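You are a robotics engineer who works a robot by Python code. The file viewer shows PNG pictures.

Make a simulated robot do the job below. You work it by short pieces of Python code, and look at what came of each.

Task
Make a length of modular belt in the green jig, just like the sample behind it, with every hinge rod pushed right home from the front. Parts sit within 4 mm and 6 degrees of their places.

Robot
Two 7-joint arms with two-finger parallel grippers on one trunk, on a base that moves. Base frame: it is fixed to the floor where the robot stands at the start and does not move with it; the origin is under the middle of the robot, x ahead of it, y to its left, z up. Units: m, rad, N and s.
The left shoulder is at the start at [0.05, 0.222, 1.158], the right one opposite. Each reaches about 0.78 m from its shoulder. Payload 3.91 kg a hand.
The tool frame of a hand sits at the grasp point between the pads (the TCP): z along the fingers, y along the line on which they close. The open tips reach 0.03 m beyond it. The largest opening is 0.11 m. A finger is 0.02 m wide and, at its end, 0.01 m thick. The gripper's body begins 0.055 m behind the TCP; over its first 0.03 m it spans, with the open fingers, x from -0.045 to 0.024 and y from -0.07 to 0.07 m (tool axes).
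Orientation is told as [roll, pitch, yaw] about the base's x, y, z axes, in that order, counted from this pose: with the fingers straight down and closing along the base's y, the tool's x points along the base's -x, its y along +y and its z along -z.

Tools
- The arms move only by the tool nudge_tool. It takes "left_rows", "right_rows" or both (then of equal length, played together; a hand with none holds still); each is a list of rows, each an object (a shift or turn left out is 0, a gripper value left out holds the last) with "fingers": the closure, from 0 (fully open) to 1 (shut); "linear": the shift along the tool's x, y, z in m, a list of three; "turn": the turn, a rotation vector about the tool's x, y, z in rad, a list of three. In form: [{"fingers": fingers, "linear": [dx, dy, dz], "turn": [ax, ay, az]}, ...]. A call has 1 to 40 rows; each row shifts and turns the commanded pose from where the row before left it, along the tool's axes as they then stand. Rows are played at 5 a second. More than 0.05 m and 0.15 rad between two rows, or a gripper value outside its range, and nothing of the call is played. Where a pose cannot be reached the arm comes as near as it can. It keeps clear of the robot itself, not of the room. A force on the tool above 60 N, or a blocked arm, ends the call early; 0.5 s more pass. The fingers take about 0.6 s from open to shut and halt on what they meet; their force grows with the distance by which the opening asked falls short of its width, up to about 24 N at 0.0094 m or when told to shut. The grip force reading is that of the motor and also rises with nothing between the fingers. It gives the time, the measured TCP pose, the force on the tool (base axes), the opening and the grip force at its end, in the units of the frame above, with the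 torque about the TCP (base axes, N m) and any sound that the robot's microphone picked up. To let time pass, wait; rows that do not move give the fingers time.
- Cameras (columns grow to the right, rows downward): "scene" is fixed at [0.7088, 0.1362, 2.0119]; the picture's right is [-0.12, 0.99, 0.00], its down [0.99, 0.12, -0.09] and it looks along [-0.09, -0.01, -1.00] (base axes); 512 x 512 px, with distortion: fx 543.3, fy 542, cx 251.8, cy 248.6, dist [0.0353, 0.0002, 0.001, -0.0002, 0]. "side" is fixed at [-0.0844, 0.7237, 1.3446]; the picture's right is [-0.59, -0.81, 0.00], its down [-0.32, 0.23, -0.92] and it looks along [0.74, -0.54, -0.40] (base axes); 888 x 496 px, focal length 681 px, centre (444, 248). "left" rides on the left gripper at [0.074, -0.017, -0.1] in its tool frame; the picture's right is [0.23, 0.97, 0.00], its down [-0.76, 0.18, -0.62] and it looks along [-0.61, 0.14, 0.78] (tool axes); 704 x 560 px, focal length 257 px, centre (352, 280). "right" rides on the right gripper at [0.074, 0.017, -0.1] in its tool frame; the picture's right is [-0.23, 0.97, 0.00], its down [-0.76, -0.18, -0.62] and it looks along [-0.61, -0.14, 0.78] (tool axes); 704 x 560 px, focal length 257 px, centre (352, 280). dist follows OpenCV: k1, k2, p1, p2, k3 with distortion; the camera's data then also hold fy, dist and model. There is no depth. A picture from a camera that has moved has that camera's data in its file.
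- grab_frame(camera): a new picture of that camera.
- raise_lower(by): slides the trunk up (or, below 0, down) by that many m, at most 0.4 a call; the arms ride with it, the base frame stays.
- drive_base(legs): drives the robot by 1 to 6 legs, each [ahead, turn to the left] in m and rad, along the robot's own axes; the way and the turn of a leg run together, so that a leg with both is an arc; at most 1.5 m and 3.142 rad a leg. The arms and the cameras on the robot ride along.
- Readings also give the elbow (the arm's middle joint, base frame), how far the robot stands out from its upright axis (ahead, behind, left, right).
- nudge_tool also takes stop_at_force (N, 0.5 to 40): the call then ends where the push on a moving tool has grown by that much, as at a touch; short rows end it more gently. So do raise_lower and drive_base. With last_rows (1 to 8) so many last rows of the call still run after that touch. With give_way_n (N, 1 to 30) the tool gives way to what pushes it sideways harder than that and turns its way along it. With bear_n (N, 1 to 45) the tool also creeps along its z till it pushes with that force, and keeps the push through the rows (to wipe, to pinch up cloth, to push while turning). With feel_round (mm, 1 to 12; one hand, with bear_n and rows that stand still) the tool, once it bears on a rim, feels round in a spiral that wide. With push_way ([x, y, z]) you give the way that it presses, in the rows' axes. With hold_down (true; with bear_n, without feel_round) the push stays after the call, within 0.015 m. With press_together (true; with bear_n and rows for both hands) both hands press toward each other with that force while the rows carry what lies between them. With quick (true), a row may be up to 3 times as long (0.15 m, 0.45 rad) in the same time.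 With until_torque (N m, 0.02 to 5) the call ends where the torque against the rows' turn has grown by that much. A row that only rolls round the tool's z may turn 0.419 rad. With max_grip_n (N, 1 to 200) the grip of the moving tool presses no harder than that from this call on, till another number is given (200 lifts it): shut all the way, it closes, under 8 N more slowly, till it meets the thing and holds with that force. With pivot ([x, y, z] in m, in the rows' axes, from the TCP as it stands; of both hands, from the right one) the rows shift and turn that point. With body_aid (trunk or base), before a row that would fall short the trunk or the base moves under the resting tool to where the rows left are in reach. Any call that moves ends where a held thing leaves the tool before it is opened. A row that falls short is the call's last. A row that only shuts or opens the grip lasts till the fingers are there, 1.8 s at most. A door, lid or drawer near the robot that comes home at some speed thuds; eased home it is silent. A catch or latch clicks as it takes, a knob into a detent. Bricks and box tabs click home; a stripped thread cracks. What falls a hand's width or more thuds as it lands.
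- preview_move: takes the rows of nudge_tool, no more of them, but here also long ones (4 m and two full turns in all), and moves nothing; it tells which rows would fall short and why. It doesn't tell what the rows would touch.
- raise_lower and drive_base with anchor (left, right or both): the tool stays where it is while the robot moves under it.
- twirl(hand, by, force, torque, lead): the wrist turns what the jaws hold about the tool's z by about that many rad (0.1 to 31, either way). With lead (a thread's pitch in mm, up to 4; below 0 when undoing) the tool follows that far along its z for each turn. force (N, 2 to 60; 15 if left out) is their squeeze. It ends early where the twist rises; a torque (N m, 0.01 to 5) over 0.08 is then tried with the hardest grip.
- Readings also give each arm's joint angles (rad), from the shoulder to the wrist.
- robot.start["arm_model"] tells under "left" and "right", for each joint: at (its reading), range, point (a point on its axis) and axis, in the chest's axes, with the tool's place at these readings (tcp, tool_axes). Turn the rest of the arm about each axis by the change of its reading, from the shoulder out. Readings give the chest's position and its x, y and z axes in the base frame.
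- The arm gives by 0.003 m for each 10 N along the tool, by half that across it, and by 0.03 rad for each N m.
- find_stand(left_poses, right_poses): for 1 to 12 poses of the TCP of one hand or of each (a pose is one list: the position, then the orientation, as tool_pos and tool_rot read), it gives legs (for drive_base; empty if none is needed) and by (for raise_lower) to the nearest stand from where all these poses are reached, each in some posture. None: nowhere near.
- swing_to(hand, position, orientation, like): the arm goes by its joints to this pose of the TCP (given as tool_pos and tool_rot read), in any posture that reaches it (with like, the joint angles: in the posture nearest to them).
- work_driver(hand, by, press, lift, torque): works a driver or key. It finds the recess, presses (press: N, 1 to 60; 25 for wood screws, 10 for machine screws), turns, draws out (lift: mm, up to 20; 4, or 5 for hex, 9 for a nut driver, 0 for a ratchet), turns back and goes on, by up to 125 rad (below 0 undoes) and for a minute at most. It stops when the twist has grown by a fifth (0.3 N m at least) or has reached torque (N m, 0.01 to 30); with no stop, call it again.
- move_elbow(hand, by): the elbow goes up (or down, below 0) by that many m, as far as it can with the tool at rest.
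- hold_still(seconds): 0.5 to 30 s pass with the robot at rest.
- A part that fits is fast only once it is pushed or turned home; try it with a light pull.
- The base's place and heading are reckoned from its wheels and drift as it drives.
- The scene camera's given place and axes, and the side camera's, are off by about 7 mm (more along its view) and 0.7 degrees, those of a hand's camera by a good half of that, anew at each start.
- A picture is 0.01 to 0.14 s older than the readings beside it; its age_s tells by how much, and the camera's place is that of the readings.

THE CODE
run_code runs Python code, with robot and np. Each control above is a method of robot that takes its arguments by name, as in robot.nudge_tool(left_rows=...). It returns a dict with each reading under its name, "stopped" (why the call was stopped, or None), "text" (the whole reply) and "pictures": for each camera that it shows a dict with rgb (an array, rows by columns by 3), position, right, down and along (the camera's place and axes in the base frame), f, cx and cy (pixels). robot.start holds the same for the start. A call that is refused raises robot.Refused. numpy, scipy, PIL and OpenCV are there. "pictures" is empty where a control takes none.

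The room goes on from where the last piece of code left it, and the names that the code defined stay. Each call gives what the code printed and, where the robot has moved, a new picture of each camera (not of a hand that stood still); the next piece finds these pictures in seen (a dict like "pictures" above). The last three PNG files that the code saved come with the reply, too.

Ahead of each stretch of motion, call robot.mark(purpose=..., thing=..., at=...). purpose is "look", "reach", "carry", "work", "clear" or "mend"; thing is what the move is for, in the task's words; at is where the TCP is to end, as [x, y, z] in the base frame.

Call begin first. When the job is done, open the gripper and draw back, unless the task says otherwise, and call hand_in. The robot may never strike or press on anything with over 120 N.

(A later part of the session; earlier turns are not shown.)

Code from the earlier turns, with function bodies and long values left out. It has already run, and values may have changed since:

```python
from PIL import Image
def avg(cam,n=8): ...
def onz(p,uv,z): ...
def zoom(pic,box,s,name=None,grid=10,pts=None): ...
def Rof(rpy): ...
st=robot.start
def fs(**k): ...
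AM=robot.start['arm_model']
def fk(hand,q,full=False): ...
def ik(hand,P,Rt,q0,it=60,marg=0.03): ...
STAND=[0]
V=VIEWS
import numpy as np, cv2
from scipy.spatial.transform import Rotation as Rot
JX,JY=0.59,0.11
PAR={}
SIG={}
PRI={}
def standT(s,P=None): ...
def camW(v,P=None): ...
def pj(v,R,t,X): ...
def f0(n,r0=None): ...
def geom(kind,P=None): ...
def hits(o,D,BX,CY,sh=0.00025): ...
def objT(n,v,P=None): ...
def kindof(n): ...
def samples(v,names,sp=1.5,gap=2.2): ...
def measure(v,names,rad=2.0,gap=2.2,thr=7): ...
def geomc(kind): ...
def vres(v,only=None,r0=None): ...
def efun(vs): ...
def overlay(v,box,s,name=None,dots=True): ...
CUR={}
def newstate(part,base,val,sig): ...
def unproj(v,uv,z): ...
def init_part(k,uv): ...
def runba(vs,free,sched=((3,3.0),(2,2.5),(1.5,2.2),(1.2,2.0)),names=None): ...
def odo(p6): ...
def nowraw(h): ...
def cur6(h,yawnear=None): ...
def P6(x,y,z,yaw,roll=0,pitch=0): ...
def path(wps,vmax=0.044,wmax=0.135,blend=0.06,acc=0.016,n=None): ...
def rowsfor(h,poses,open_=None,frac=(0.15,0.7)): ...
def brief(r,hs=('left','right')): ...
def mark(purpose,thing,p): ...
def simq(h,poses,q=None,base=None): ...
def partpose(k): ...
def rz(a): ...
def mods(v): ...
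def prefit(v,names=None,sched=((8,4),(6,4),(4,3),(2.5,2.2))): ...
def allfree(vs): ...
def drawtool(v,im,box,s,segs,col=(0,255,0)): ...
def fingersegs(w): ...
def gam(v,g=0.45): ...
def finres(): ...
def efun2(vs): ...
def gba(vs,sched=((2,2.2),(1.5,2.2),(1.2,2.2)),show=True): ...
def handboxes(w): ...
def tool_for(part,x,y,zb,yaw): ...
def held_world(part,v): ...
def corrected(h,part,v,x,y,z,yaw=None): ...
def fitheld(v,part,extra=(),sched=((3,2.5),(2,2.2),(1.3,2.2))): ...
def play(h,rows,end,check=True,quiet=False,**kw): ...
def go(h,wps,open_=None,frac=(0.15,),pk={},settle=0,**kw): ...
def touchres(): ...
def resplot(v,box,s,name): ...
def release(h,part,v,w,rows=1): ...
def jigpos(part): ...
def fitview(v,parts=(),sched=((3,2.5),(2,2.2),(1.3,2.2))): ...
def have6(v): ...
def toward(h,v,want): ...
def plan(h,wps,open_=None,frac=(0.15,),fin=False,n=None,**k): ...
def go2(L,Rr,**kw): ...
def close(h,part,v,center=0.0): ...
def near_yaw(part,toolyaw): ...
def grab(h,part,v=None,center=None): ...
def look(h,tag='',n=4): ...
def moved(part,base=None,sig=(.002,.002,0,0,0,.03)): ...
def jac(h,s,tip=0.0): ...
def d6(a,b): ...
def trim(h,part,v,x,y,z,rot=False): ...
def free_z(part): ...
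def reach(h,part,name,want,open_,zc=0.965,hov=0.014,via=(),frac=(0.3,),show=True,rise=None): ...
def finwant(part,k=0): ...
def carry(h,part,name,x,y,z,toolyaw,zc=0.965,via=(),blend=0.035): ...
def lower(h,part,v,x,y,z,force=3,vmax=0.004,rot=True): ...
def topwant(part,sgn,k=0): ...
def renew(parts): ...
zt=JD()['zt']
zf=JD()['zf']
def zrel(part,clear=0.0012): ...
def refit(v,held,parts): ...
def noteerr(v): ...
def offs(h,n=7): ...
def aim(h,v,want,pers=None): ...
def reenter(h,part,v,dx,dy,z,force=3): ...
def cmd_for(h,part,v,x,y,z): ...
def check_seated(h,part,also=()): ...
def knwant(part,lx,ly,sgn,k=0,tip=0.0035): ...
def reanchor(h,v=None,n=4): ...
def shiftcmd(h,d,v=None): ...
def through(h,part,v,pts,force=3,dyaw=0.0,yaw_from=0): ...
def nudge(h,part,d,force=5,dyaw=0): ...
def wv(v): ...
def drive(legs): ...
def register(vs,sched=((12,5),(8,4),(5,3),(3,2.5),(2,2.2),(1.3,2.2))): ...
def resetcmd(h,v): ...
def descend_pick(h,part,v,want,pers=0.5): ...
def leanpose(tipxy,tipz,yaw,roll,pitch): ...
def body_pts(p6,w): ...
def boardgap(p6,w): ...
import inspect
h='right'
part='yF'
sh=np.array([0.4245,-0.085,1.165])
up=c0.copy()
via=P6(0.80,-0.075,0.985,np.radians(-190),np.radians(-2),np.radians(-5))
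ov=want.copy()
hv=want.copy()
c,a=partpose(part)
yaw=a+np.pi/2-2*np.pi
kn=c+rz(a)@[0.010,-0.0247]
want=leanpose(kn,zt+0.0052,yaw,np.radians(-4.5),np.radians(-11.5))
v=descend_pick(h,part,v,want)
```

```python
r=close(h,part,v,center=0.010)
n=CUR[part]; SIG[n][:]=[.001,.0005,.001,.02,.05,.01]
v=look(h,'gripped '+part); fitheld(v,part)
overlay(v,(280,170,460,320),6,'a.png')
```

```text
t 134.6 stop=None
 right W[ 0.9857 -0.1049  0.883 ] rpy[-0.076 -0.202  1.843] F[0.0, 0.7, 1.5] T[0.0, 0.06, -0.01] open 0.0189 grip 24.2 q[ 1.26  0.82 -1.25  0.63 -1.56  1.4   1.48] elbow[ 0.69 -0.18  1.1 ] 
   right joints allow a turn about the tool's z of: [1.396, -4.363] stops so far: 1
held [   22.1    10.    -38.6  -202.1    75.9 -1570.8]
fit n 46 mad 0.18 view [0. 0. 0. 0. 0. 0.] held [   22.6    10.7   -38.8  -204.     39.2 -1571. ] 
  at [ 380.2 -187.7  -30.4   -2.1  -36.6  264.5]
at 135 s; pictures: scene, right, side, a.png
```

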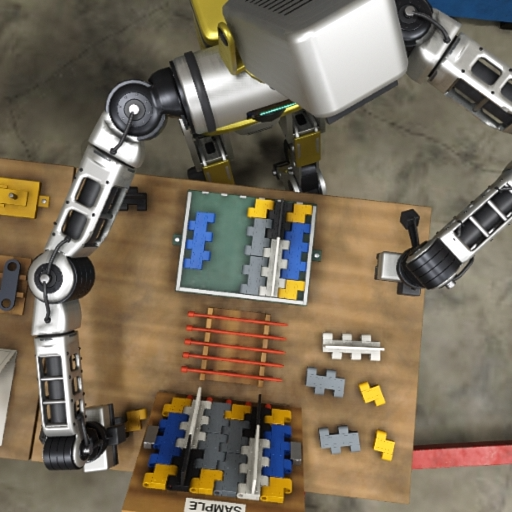

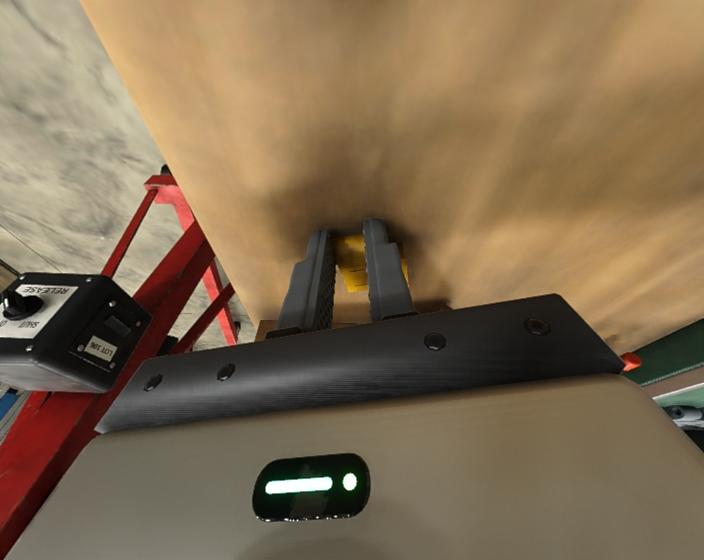

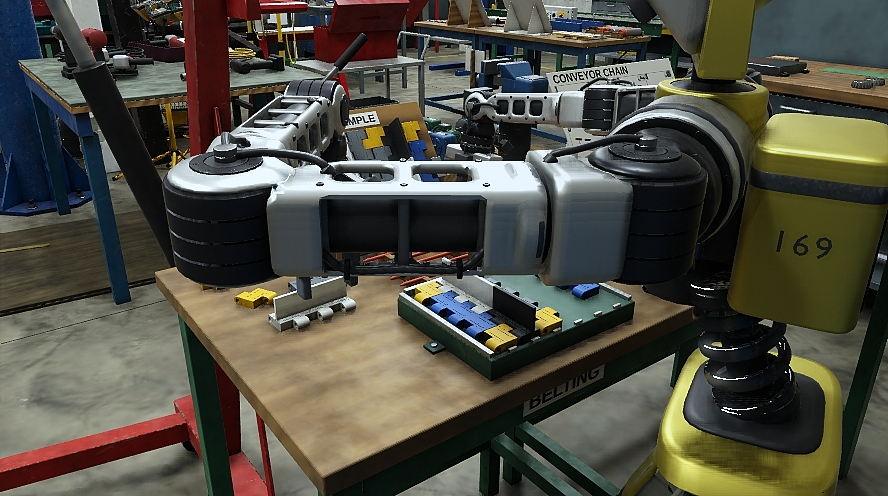

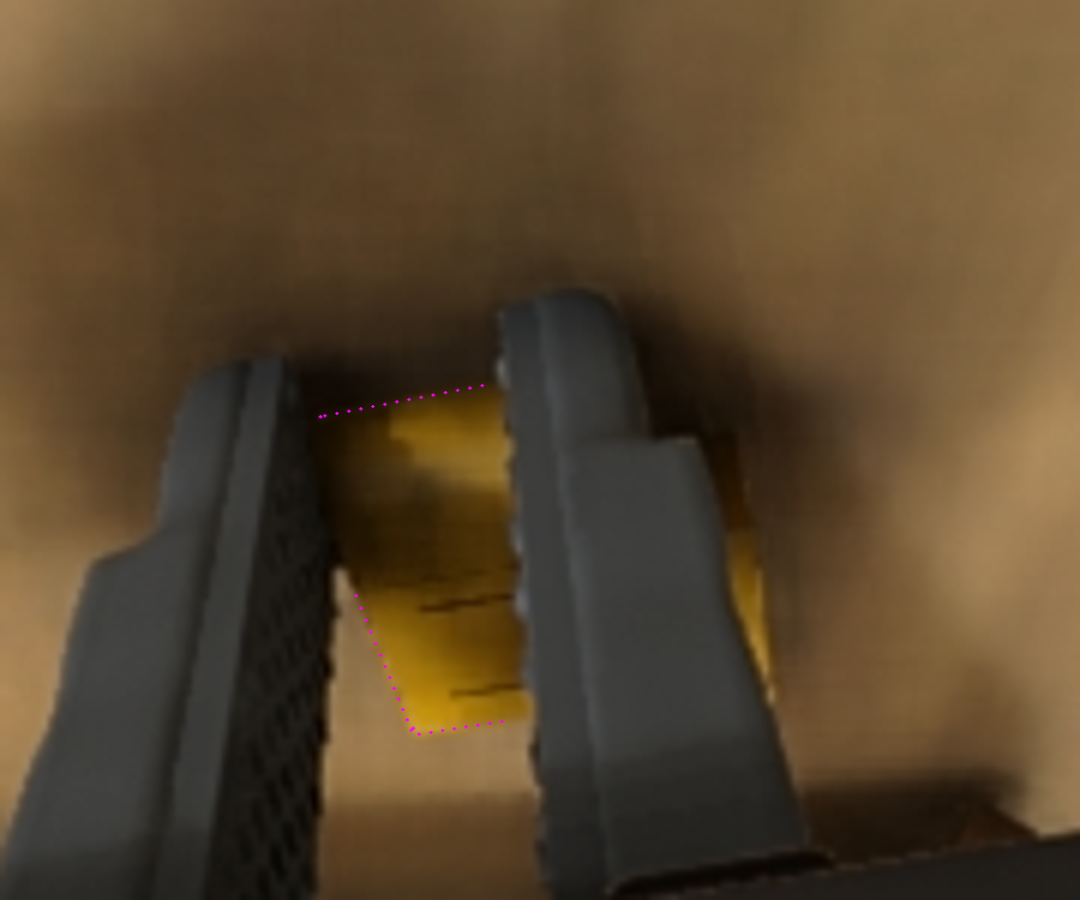

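```python
PAR[n][:]=[0.0226,0.0102,-0.0392,-0.204,0.0,-np.pi/2]; PRI[n][:]=PAR[n]; SIG[n][:]=[.001,.0005,.001,.02,.03,.01]
c0=cur6(h,-4.4); print(c0)
ya=near_yaw(part,-np.pi/2); tg=tool_for(part,JX+0.0797,JY-0.0993,zf+0.019,ya); print(ya,tg)
tg[:3]-=offs(h)[:3]
up=c0.copy(); up[:3]+=[-0.012,-0.006,0.05]
via=P6(0.82,-0.09,0.975,np.radians(-180),np.radians(-2),np.radians(-11.6))
ov=tg.copy(); ov[2]=0.972
ps=path([c0,up,via,ov,tg],blend=0.035)
print(len(ps),min(boardgap(p,0.02) for p in ps))
for p in ps[::2]: print(p[:3].round(3),np.degrees(p[3:]).round(0),'gap %.3f'%boardgap(p,0.029),'wd %.3f'%np.linalg.norm(p[:3]-0.19*Rof(p[3:])[:,2]-sh))
mark('carry','yellow module',tool_for(part,JX+0.080,JY-0.100,zf+0.002,ya))
r=go(h,[up,via,ov,tg],pk=dict(blend=0.035,fin=True))
v=look(h,'hover slot '+part); prefit(v,[k for k in mods(v) if k!=CUR[part]],sched=((5,3),(3,2.5))); fitheld(v,part); print('  e',(noteerr(v)*1000).round(1))
overlay(v,(100,0,600,360),2.2,'a.png')
```

```text
[ 0.9871 -0.1054  0.8831 -0.0793 -0.2003 -4.4451]
-3.141592653589793 [ 0.6595  0.0408  0.9317  0.     -0.204  -1.5708]
25 0.016200397261626608
[ 0.984 -0.107  0.895] [  -5.  -11. -255.] gap 0.021 wd 0.565
[ 0.957 -0.109  0.938] [  -4.  -11. -246.] gap 0.016 wd 0.541
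[ 0.925 -0.105  0.947] [  -4.  -12. -231.] gap 0.038 wd 0.519
[ 0.893 -0.1    0.955] [  -3.  -12. -215.] gap 0.044 wd 0.496
[ 0.861 -0.096  0.964] [  -3.  -12. -200.] gap 0.070 wd 0.471
[ 0.829 -0.091  0.972] [  -2.  -12. -185.] gap 0.111 wd 0.443
[ 0.801 -0.074  0.975] [  -2.  -12. -169.] gap 0.137 wd 0.415
[ 0.773 -0.052  0.974] [  -1.  -12. -154.] gap 0.150 wd 0.388
[ 0.746 -0.029  0.974] [  -1.  -12. -138.] gap 0.156 wd 0.361
[ 0.718 -0.007  0.973] [  -1.  -12. -123.] gap 0.174 wd 0.335
[0.691 0.016 0.973] [  -0.  -12. -107.] gap 0.198 wd 0.311
[0.664 0.038 0.968] [ -0. -12. -92.] gap 0.223 wd 0.290
[0.66  0.041 0.932] [  0. -12. -90.] gap 0.207 wd 0.291
t 140.7 stop=None
 right W[0.6599 0.0409 0.9323] rpy[-0.002 -0.205 -1.575] F[-0.4, 0.7, 0.9] T[-0.02, 0.02, -0.02] open 0.0189 grip 24.3 q[ 1.36  0.91 -1.5   2.24 -1.7   1.78  0.19] elbow[ 0.69 -0.2   1.12] 
   right joints allow a turn about the tool's z of: [2.793, -3.142] stops so far: 1
   err [ 0.1 -0.3  0.2]
fit n 1530 mad 0.27 view [-0.9 -0.9 -1.1  2.8 -2.5 -0.6] held [   22.5    10.5   -39.   -195.2    17.9 -1569.5] 
  at [   79.6   -99.5    18.5     7.7    17.9 -3141.2]
  e [-0.7 -0.7 -1.   1.2 -0.6 -4.5]
at 141 s; pictures: scene, right, side, a.png
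```

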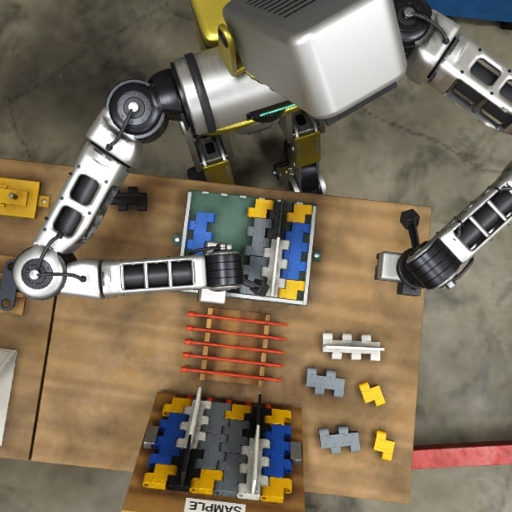

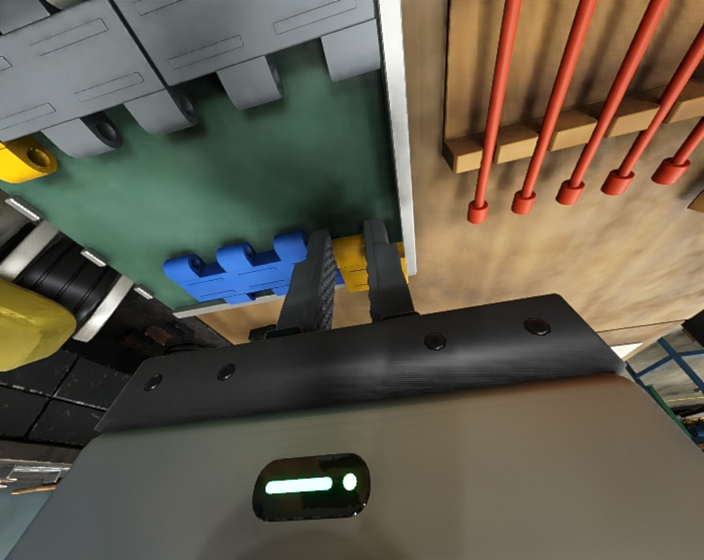

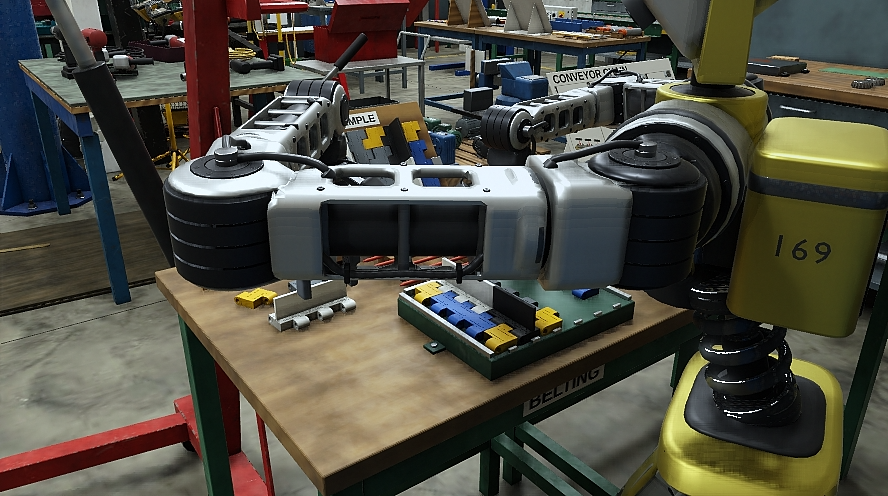

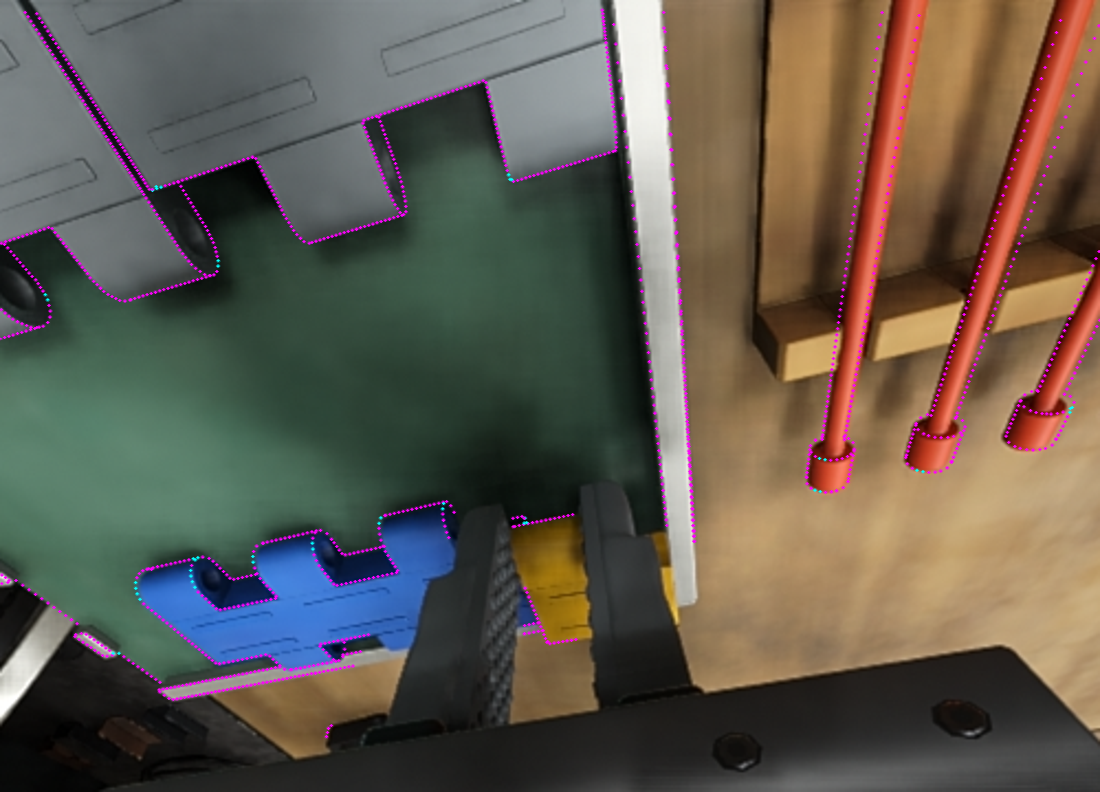

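```python
refit(v,part,['bB'])
v=through(h,part,v,[(79.9,-99.8,z) for z in (15.2,13.5,11.8,10,7)]+[(79.9,-100.2,4),(79.9,-100.3,1.5)],force=3)
overlay(v,(200,120,500,340),3.5,'a.png')
```

```text
fit n 1558 mad 0.21 view [-0.9 -0.8 -0.9  1.5 -3.  -0.3] held [   22.5    10.5   -39.   -195.3    18.3 -1569.5] 
  at [   79.6   -99.5    18.8     8.9    18.8 -3140.8]
{'bB': [0.31, -100.93, -0.09]}
first step [-0.1 -0.6 -4. ]
t 142.4 stop=None
 right W[0.6592 0.0402 0.9142] rpy[-0.003 -0.205 -1.575] F[0.5, -0.4, 0.3] T[0.01, 0.01, 0.02] open 0.0189 grip 23.6 q[ 1.32  0.91 -1.52  2.23 -1.74  1.75  0.18] elbow[ 0.69 -0.2   1.11] 
   right joints allow a turn about the tool's z of: [2.793, -3.142] stops so far: 1
   err [-0.6  0.1 -0.2]
fit n 1477 mad 0.23 view [ 0.1 -0.6 -0.5  1.6 -1.1  0. ] held [   22.6    10.5   -39.   -197.2     9.  -1569.5] 
  at [  79.6 -100.6    1.3    6.3    6.9 3140.7]
  e [-0.4 -0.6 -0.5  0.5  1.6 -4. ]
at 142 s; pictures: scene, right, side, a.png
```

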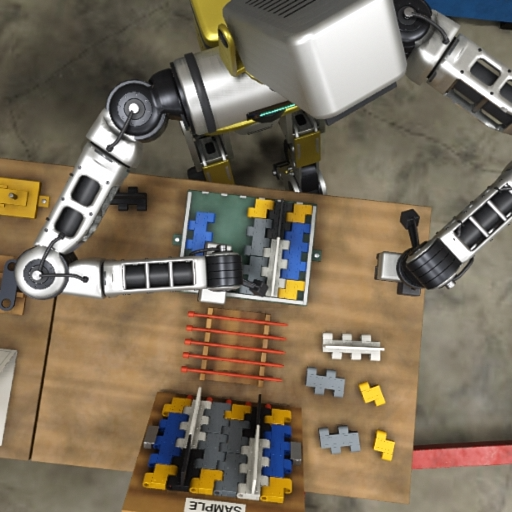

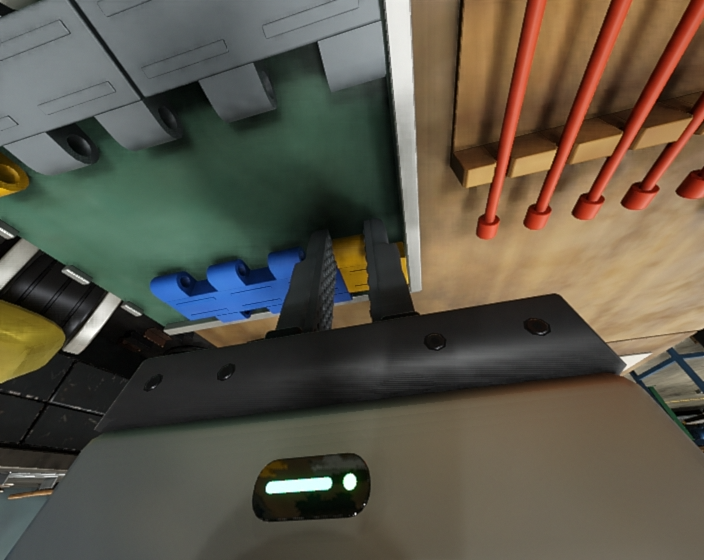

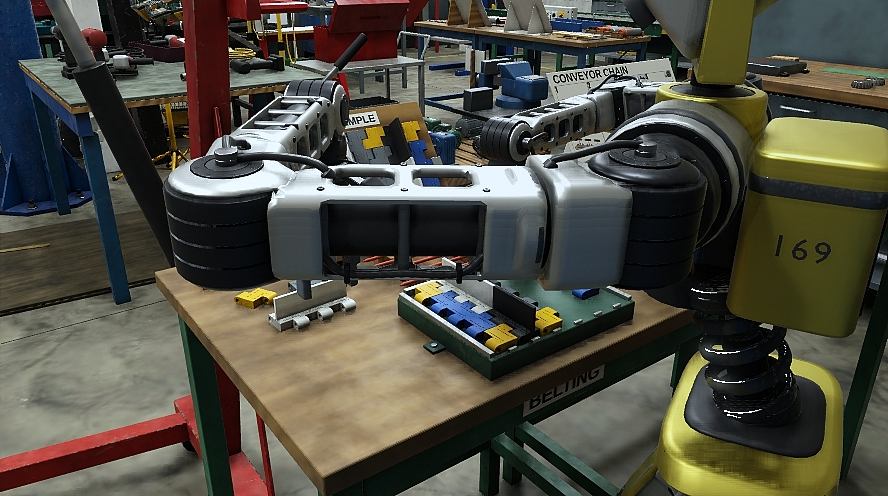

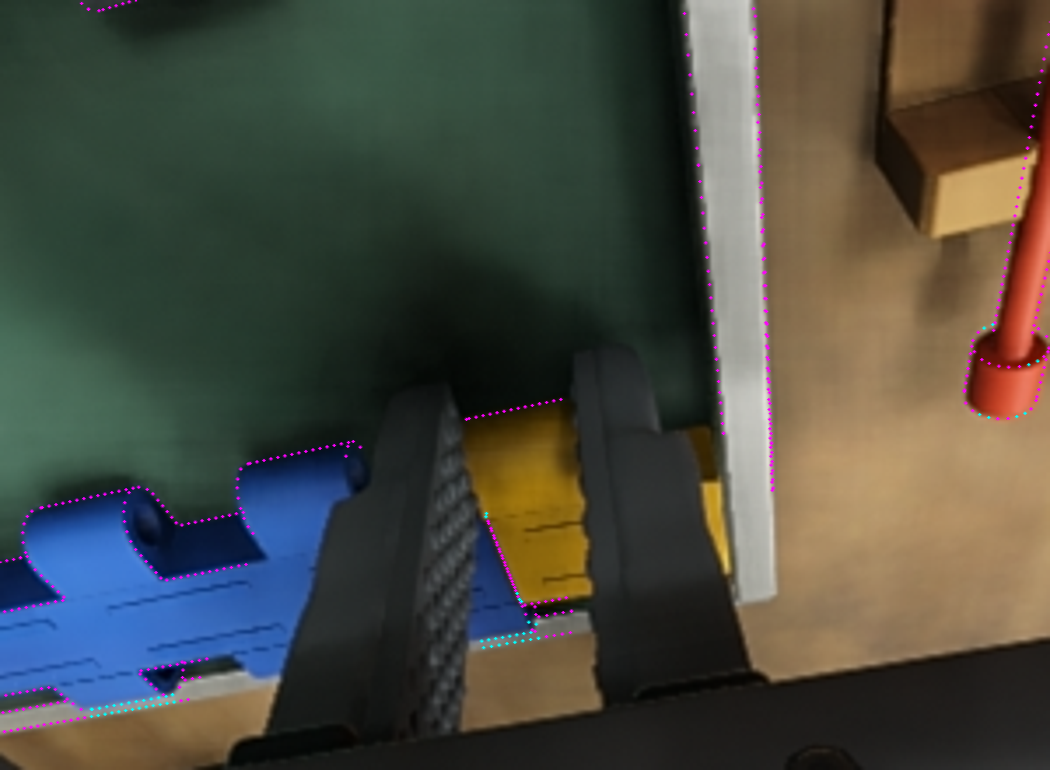

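```python
mark('clear','yellow module',cur6(h))
release(h,part,v,0.028)
v=check_seated(h,part,['bB'])
overlay(v,(200,120,500,340),3.5,'a.png')
print({k:jigpos(k)[:2] for k in ['gC','gD','yE','bB','yF']})
```

```text
t 143.0 stop=None
 right W[0.6592 0.0403 0.9142] rpy[-0.003 -0.205 -1.575] F[0.4, 0.6, 0.6] T[0.01, -0.01, 0.01] open 0.0277 grip 0.0 q[ 1.32  0.91 -1.52  2.23 -1.74  1.75  0.18] elbow[ 0.69 -0.2   1.11] 
   right joints allow a turn about the tool's z of: [2.793, -3.142] stops so far: 1
fit n 1461 mad 0.24 view [ 0.  -0.4 -0.9  2.3 -1.1 -0.2]
   yF [ 79.75 -99.84   0.     0.     0.     0.08] sd [ 0.29  0.17  0.    0.    0.   13.4 ] n 66
fit n 1456 mad 0.23 view [ 0.1 -0.4 -0.9  1.9 -1.1 -0.2]
   yF [ 80.4  -98.49   1.06  -1.1    0.23   0.75] sd [ 0.31  0.76  0.68 11.92 16.82  6.48] n 74
fit n 1445 mad 0.22 view [ 0.  -0.4 -0.9  1.6 -1.  -0.4]
   yF [ 79.68 -99.93   0.     0.     0.     0.02] sd [ 0.32  0.18  0.    0.    0.   14.4 ] n 65
   bB [   0.19 -100.88    0.      0.      0.     -0.04] sd [0.08 0.08 0.   0.   0.   1.74] n 269
{'gC': array([-20.86,  20.74]), 'gD': array([59.57, 20.88]), 'yE': array([-80.68,  18.96]), 'bB': array([   0.19, -100.88]), 'yF': array([ 79.68, -99.93])}
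at 143 s; pictures: scene, right, side, a.png
```

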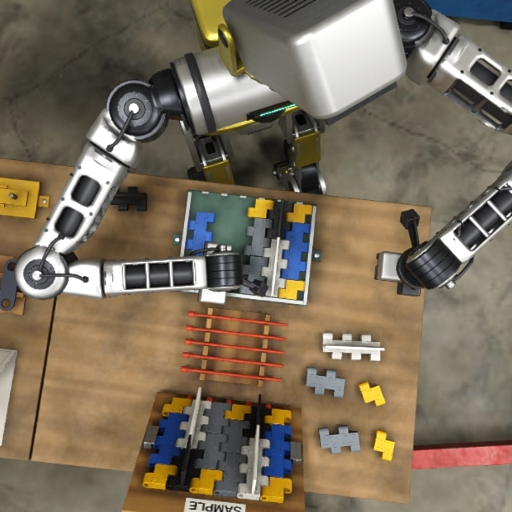

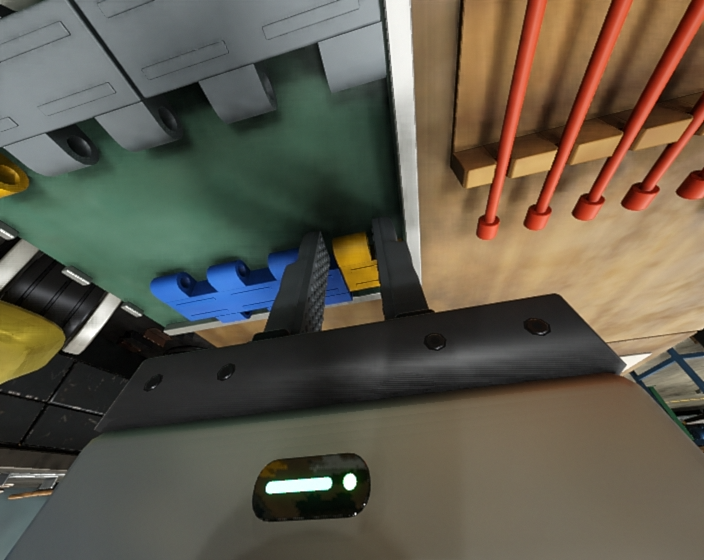

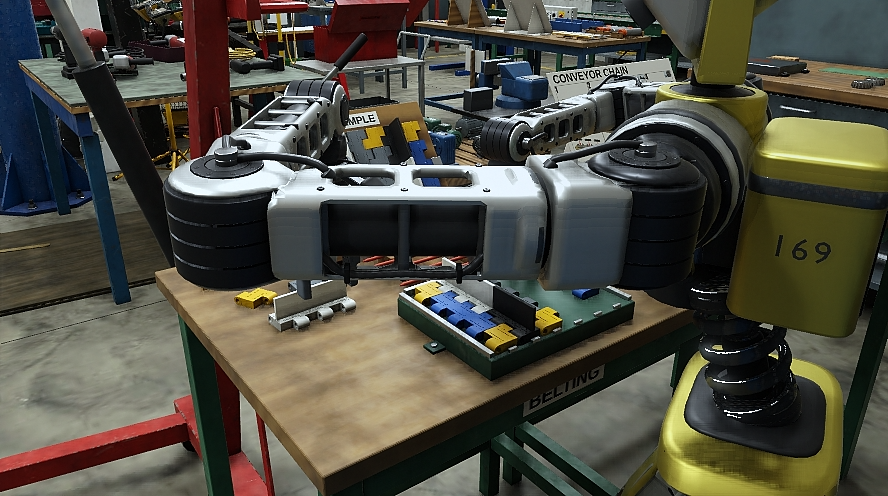

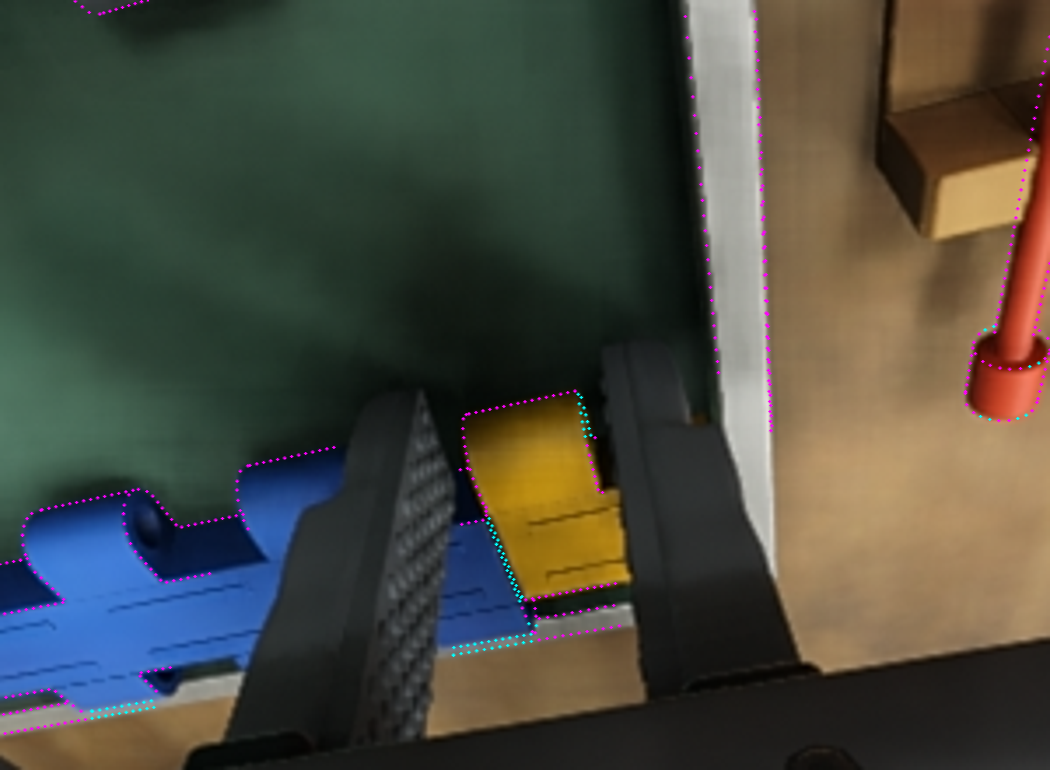

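```python
print([(v_['i'],v_['cam'],v_['tag'],v_.get('stand')) for v_ in V[:24]])
P0=robot.start['pictures']
im=np.hstack([cv2.resize(P0['scene']['rgb'],(768,768)),cv2.resize(avg('scene',4)['rgb'],(768,768))]); Image.fromarray(im).save('a.png')
im=np.hstack([P0['left']['rgb'],avg('left',3)['rgb']]); Image.fromarray(im).save('b.png')
Image.fromarray(P0['side']['rgb']).save('c.png')
print(robot.start['stands out'],robot.start['left_tool_pos'],robot.start['left_elbow'])
print(AM['left']['range'],AM['right']['range'])
```

```text
[(0, 'scene', 'start', 0), (1, 'side', 'start', 0), (2, 'left', 'start', 0), (3, 'right', 'start', 0), (4, 'scene', 'drive1', 1), (5, 'side', 'drive1', 1), (6, 'left', 'drive1', 1), (7, 'right', 'drive1', 1), (8, 'right', 'hover bB', 1), (9, 'right', 'at bB', 1), (10, 'right', 'hover row6', 1), (11, 'right', 'down row6', 1), (12, 'right', 'slid row6', 1), (13, 'right', 'slid row6', 1), (14, 'right', 'settle', 1), (15, 'right', 'slid row6', 1), (16, 'right', 'released bB', 1), (17, 'right', 'hover bA', 1), (18, 'right', 'hover bA again', 1), (19, 'scene', 'check', 1), (20, 'right', 'hover bA', 1), (21, 'right', 'at bA', 1), (22, 'right', 'hover row1', 1), (23, 'right', 'down row1', 1)]
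[0.396, 0.293, 0.488, 0.378] [0.3034, 0.1568, 1.1451] [0.2311, 0.4286, 1.2748]
[[-1.15192, 2.96706], [-0.40143, 2.56563], [-2.56563, 2.56563], [0.03491, 2.51327], [-2.86234, 2.86234], [-2.00713, 2.00713], [-3.00197, 3.00197]] [[-1.15192, 2.96706], [-0.40143, 2.56563], [-2.56563, 2.56563], [0.03491, 2.51327], [-2.86234, 2.86234], [-2.00713, 2.00713], [-3.00197, 3.00197]]
at 143 s; pictures: a.png, b.png, c.png
```

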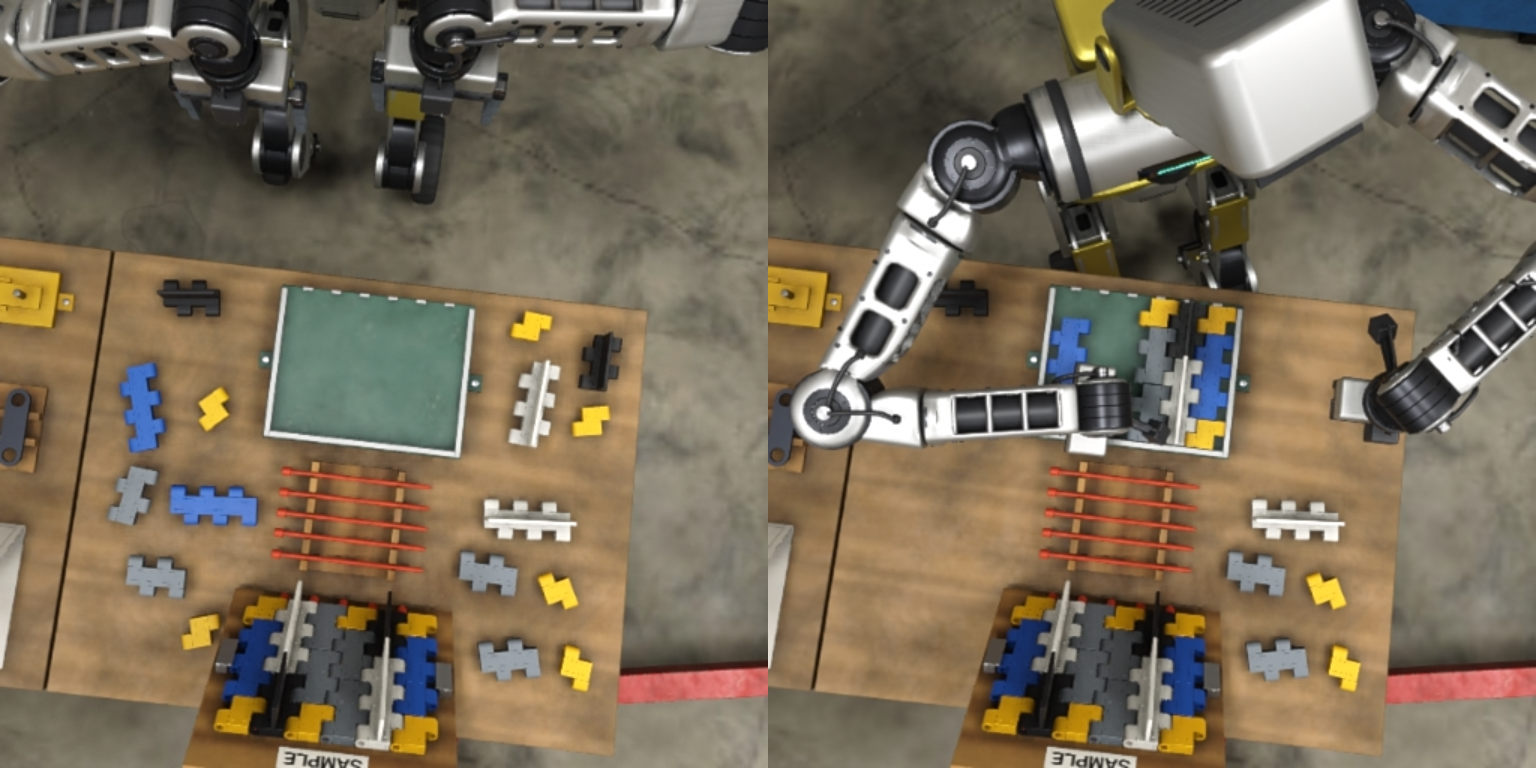

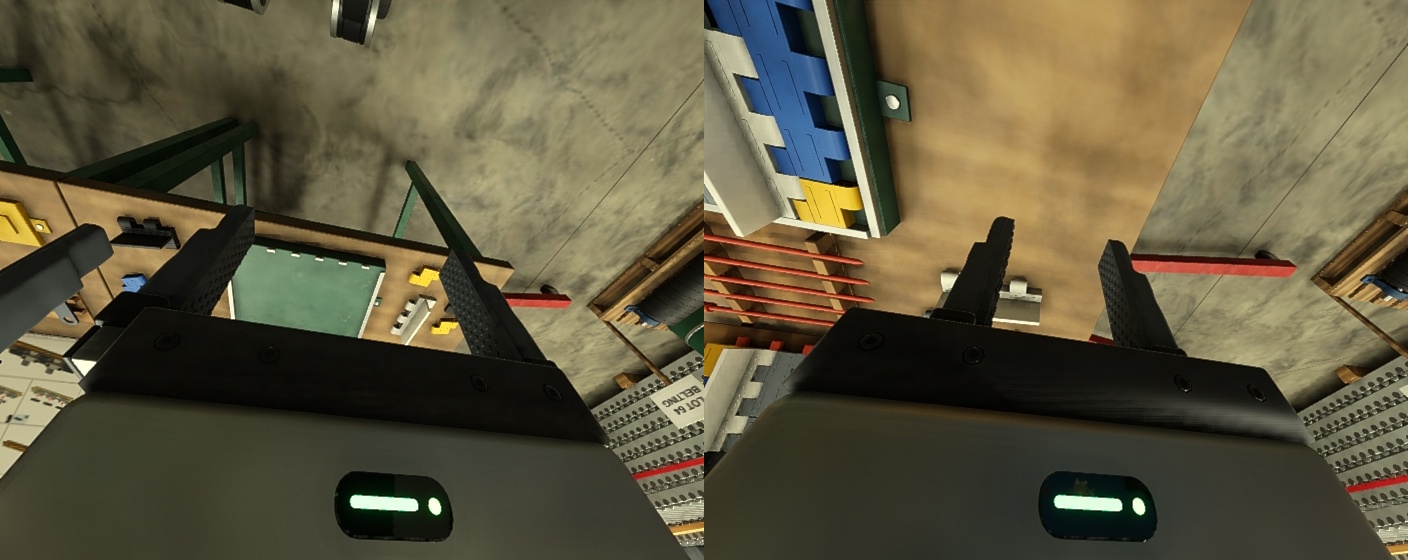

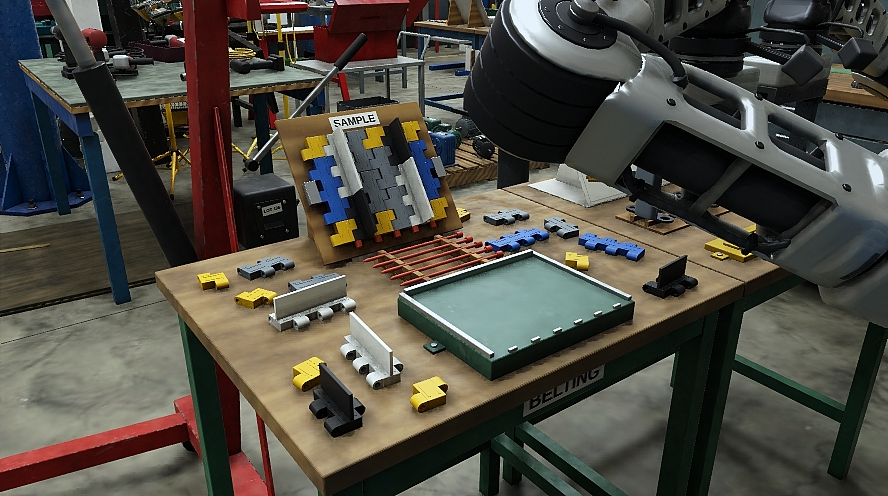

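```python
a=avg('scene',8); zoom(a,(392,0,512,70),9,'a.png',grid=10)
vs=[v_ for v_ in V if v_['cam']=='scene'][-1]
for z in (0,0.3,0.6,0.9): print(z,[onz(a,uv,z).round(2) for uv in ((450,18),(480,23),(510,27))])
cand=np.array([onz(a,(480,15),z) for z in (0,0.3,0.6,0.9)])
def pjW(v_,X):
    R,t=camW(v_); return R,t
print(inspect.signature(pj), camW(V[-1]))
print(V[-1].keys())
```

```text
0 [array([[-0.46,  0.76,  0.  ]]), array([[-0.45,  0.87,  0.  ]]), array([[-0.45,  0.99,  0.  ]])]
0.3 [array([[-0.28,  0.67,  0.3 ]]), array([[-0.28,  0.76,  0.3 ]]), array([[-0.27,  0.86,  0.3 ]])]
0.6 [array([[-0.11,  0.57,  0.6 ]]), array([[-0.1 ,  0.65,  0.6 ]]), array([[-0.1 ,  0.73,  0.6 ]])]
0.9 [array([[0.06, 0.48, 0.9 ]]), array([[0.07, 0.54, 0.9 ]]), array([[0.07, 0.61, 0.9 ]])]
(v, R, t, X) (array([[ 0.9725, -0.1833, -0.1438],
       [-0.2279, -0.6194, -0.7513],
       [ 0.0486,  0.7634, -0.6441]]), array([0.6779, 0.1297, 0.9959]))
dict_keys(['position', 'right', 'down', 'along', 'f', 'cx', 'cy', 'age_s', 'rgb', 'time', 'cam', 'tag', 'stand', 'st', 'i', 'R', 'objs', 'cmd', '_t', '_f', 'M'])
at 143 s; pictures: a.png
```

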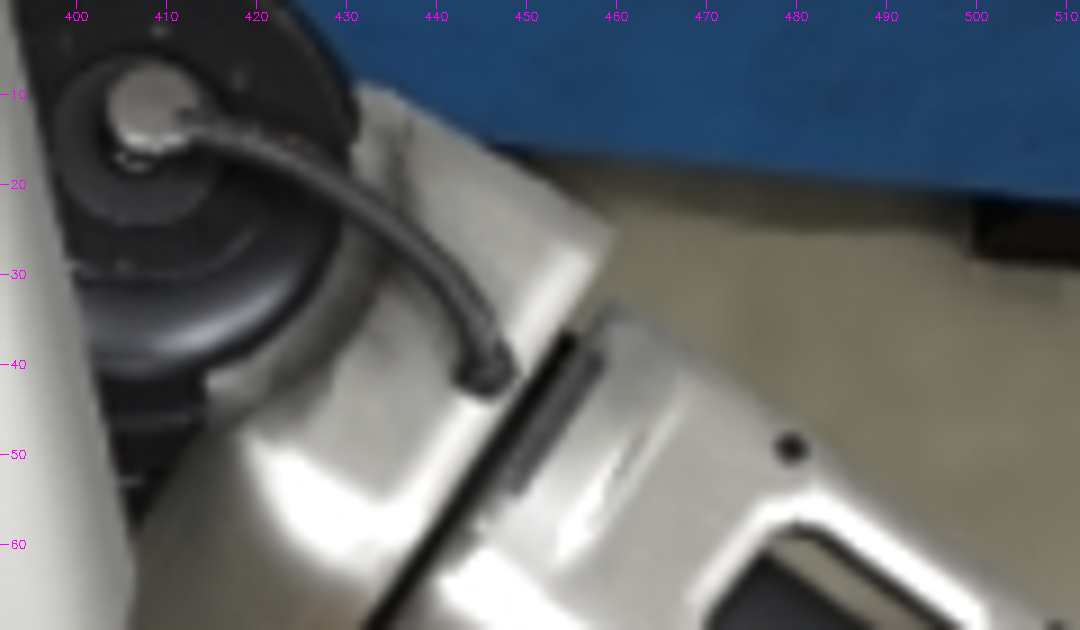

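```python
sv=[v_ for v_ in V if v_['cam']=='scene']; print([(v_['i'],v_['stand']) for v_ in sv])
ims=[cv2.resize(v_['rgb'][0:110,260:512],None,fx=3,fy=3,interpolation=cv2.INTER_CUBIC) for v_ in sv[:4]]
Image.fromarray(np.vstack(ims)).save('a.png')
# views that could see the bin
X=np.array([[-0.43,0.8,0.1],[-0.43,0.8,0.8],[-0.43,0.3,0.5],[0.2,0.8,0.0],[0.2,0.9,0.8]])
for v_ in V:
    if v_['cam'] in('left','right'):
        R,t=camW(v_); Y=(X-t)@R; ok=Y[:,2]>0.05; uv=Y[:,:2]/Y[:,2:]*257+[352,280]
        vis=ok&(uv[:,0]>0)&(uv[:,0]<704)&(uv[:,1]>0)&(uv[:,1]<330)
        if vis.any(): print(v_['i'],v_['cam'],v_['tag'],[uv[i].round().tolist() if vis[i] else None for i in range(len(X))])
import dis
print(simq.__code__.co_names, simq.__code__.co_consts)
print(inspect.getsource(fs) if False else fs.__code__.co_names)
```

```text
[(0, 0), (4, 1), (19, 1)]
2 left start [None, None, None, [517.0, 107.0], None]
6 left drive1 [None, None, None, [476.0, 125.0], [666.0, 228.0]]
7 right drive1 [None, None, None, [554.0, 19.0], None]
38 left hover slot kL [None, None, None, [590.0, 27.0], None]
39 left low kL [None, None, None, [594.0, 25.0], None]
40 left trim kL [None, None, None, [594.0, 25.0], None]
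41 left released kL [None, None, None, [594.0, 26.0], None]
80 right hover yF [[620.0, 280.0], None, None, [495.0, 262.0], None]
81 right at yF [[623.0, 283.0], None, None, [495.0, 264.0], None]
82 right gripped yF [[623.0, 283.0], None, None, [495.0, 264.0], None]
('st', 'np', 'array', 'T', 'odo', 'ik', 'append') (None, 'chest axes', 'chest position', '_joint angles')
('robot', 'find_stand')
at 143 s; pictures: a.png
```

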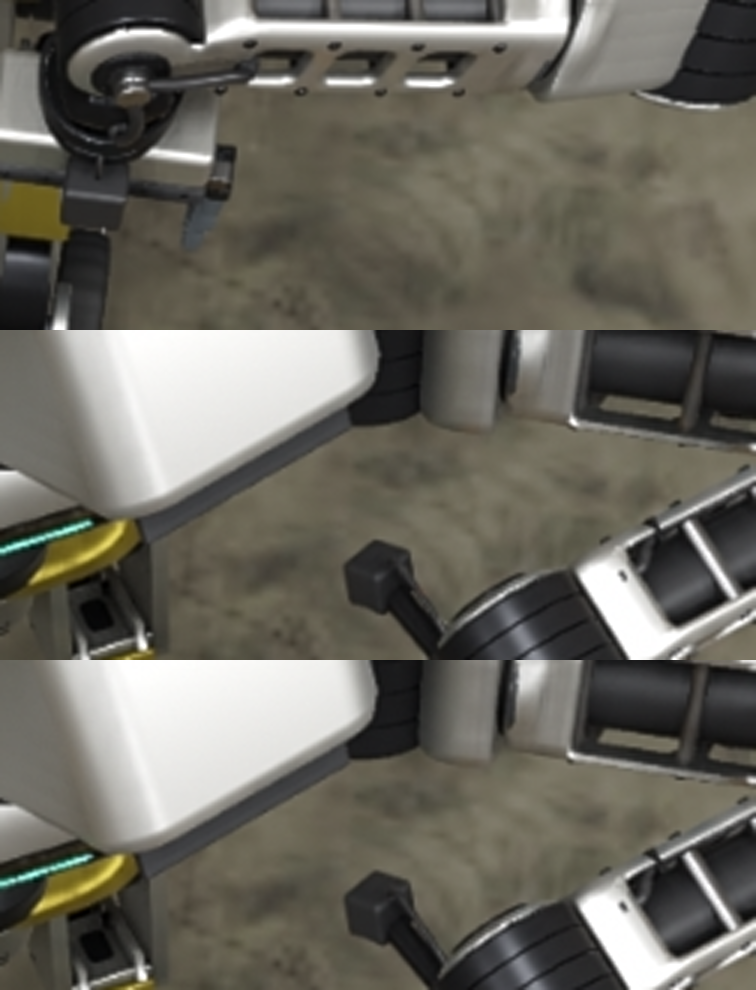

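```python
def ikW(h,p6,base,q0,zc=1.1645):
    Rb=Rot.from_euler('z',base[2]).as_matrix(); c=np.array([base[0],base[1],zc])+Rb@[0.003,0,0]
    return ik(h,Rb.T@(p6[:3]-c),Rb.T@Rof(p6[3:]),q0,it=120)
def chain(h,poses,base,q0,zc=1.1645,show=True):
    q=np.array(q0); out=[]; prev=None
    for nm,p in poses:
        ok_all=True
        for s in (np.linspace(0,1,9)[1:] if prev is not None else [1]):
            pp=p if prev is None else prev+(p-prev)*s
            q,ok=ikW(h,pp,base,q,zc); ok_all&=ok
        prev=p; P,R,pts,ax=fk(h,q,True); Rb=Rot.from_euler('z',base[2]).as_matrix(); el=Rb@pts[3]+[base[0],base[1],zc]
        if show: print('%-12s'%nm,ok,ok_all,q.round(2),'elbow',el.round(2))
        out.append(ok)
    return out
D=np.radians
poses=[('start',P6(0.62,0.25,1.0,D(-90))),('gA',knwant('gA',-0.010,-0.0247,-1)),('R4f',P6(0.52,0.065,0.913,D(-90))),('gB',knwant('gB',-0.010,-0.0247,-1,k=1)),('R4m',P6(0.60,0.065,0.913,D(-90))),
('yC',topwant('yC',1)),('R4b',P6(0.67,0.09,0.923,D(-90))),('yD',topwant('yD',-1)),('R6f',P6(0.50,0.035,0.915,D(-90))),('wB',finwant('wB')),('R5f',P6(0.55,0.05,0.93,0)),('kR',finwant('kR')),('R5b',P6(0.65,0.05,0.93,0)),
('rod4',P6(0.858,0.12,0.897,D(-90))),('ins0',P6(0.385,0.19,0.911,D(-180))),('push0',P6(0.35,0.19,0.911,D(-180))),('end0',P6(0.47,0.19,0.911,D(-180))),('ins4',P6(0.35,0.03,0.911,D(-180))),('end4',P6(0.47,0.03,0.911,D(-180)))]
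for nm,p in poses: print(nm,p[:3].round(3),np.degrees(p[5]).round())
chain('left',poses,(0.225,0.43,D(-85)),st['left_joint angles']);
```

```text
start [0.62 0.25 1.  ] -90.0
gA [0.876 0.293 0.882] -1.0
R4f [0.52  0.065 0.913] -90.0
gB [0.989 0.339 0.882] 12.0
R4m [0.6   0.065 0.913] -90.0
yC [0.864 0.402 0.888] 26.0
R4b [0.67  0.09  0.923] -90.0
yD [0.964 0.435 0.888] -7.0
R6f [0.5   0.035 0.915] -90.0
wB [0.773 0.351 0.898] -86.0
R5f [0.55 0.05 0.93] 0.0
kR [ 0.514 -0.156  0.898] -84.0
R5b [0.65 0.05 0.93] 0.0
rod4 [0.858 0.12  0.897] -90.0
ins0 [0.385 0.19  0.911] -180.0
push0 [0.35  0.19  0.911] -180.0
end0 [0.47  0.19  0.911] -180.0
ins4 [0.35  0.03  0.911] -180.0
end4 [0.47  0.03  0.911] -180.0
start        False False [ 1.65  1.97 -1.51  2.48  1.66 -1.68  0.43] elbow [0.72 0.52 1.16]
gA           True True [ 1.63  1.99 -1.9   1.54  1.55 -1.29  1.04] elbow [0.72 0.53 1.15]
R4f          True True [ 1.62  1.09 -1.85  2.03  1.49 -1.35  0.85] elbow [0.72 0.27 1.17]
gB           True True [ 1.72  1.78 -2.07  0.86  1.78 -1.29  0.75] elbow [0.74 0.47 1.15]
R4m          True True [ 1.65  1.26 -1.87  1.92  1.52 -1.35  0.58] elbow [0.74 0.31 1.17]
yC           True True [ 1.66  2.31 -1.86  1.67  1.48 -1.35  1.32] elbow [0.67 0.6  1.14]
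R4b          True True [ 1.68  1.44 -1.86  1.87  1.53 -1.39  0.35] elbow [0.75 0.37 1.17]
yD           True True [ 1.73  2.1  -1.9   1.09  1.59 -1.37  0.37] elbow [0.71 0.55 1.14]
R6f          True True [ 1.66  0.96 -1.88  1.92  1.54 -1.33  0.86] elbow [0.7  0.24 1.17]
wB           True True [ 1.63  2.35 -1.86  2.07  1.41 -1.38 -0.27] elbow [0.66 0.61 1.15]
R5f          True True [ 1.77  1.11 -1.97  1.94  1.58 -1.34  2.3 ] elbow [0.72 0.28 1.19]
kR           True True [ 1.53  0.37 -1.84  0.73  1.76 -1.35  0.37] elbow [0.57 0.12 1.15]
R5b          True True [ 1.79  1.28 -1.99  1.77  1.59 -1.36  1.96] elbow [0.74 0.32 1.18]
rod4         True True [ 1.73  1.48 -2.03  1.25  1.68 -1.3  -0.33] elbow [0.75 0.38 1.16]
ins0         False False [ 1.7   0.75 -2.    2.48  1.35 -1.29  0.08] elbow [0.66 0.19 1.19]
push0        True True [ 1.67  0.6  -1.96  2.44  1.37 -1.3   0.2 ] elbow [0.62 0.16 1.18]
end0         False False [ 2.    1.08 -2.36  2.48  1.38 -1.17 -0.29] elbow [0.72 0.28 1.22]
ins4         True True [ 1.82  0.45 -2.09  1.85  1.69 -1.13 -0.35] elbow [0.59 0.14 1.22]
end4         True True [ 1.88  0.79 -2.18  1.9   1.66 -1.14 -0.63] elbow [0.67 0.2  1.22]
at 143 s; pictures: none, as the robot has not moved
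```

```python
s0=P0['scene']
print('wheels',[onz(s0,uv,z).round(3) for uv,z in (((283,135),0.08),((187,121),0.08),((297,100),0.15),((166,95),0.15))])
Rs,ts=standT(STAND[0]); bx=np.array(st['robot x, y, heading']); bW=Rs@np.r_[bx[:2],0]+ts; hd=bx[2]+np.arctan2(Rs[1,0],Rs[0,0]); print(bW,np.degrees(hd))
cW=Rs@np.array(st['chest position'])+ts; print(cW)
def arcs(b,legs,n=30):
    out=[np.array(b,float)]
    for L,T in legs:
        for i in range(n):
            x,y,a=out[-1]; out.append(np.array([x+L/n*np.cos(a+T/n/2),y+L/n*np.sin(a+T/n/2),a+T/n]))
    return np.array(out)
def clear(tr,fr=0.31,bk=0.30,hw=0.22,hb=0.135):
    m=[9,9]; ed=9
    for x,y,a in tr:
        for i,lg in enumerate(((0.50,-0.245),(0.50,0.465))):
            q=rz(-a)@(np.array(lg)-[x,y]); d=np.hypot(max(q[0]-fr,-q[0]-bk,0),max(abs(q[1])-hw,0))-0.028; m[i]=min(m[i],d)
    ext=[0.462-x-hb*(abs(np.cos(a))+abs(np.sin(a))) for x,y,a in tr]
    return np.round(m,3),np.round(ext[::6],3)
from scipy.optimize import fsolve
b0=[bW[0],bW[1],hd]
for L1 in (-0.08,-0.1,-0.12,-0.15):
    tgt=np.array([0.232,0.425,D(-85)])
    s=fsolve(lambda p: arcs(b0,[(L1,p[0]),(p[1],p[2])])[-1]-tgt,[-2,-0.3,0.1])
    tr=arcs(b0,[(L1,s[0]),(s[1],s[2])]); print(L1,s.round(3),tr[30].round(3),clear(tr))
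```

```text
wheels [array([[0.102, 0.175, 0.08 ]]), array([[ 0.093, -0.178,  0.08 ]]), array([[-0.008,  0.208,  0.15 ]]), array([[ 0.031, -0.252,  0.15 ]])]
[0.2835 0.0957 0.0006] 24.23778521386087
[0.2862 0.0966 1.1609]
-0.08 [-2.096 -0.291  0.189] [ 0.23   0.134 -1.673] (array([ 0.011, -0.003]), array([-0.   ,  0.059,  0.032,  0.032,  0.06 ,  0.084,  0.084,  0.086,  0.088,  0.085,  0.084]))
-0.1 [-2.172 -0.28   0.266] [ 0.219  0.146 -1.749] (array([ 0.013, -0.012]), array([-0.   ,  0.061,  0.037,  0.043,  0.077,  0.086,  0.083,  0.084,  0.089,  0.087,  0.084]))
-0.12 [-2.247 -0.269  0.34 ] [ 0.21   0.158 -1.824] (array([ 0.017, -0.021]), array([-0.   ,  0.063,  0.043,  0.054,  0.094,  0.088,  0.083,  0.083,  0.087,  0.09 ,  0.084]))
-0.15 [-2.355 -0.253  0.448] [ 0.198  0.176 -1.932] (array([ 0.019, -0.028]), array([-0.   ,  0.066,  0.052,  0.071,  0.119,  0.09 ,  0.082,  0.08 ,  0.083,  0.093,  0.084]))
at 143 s; pictures: none, as the robot has not moved
```

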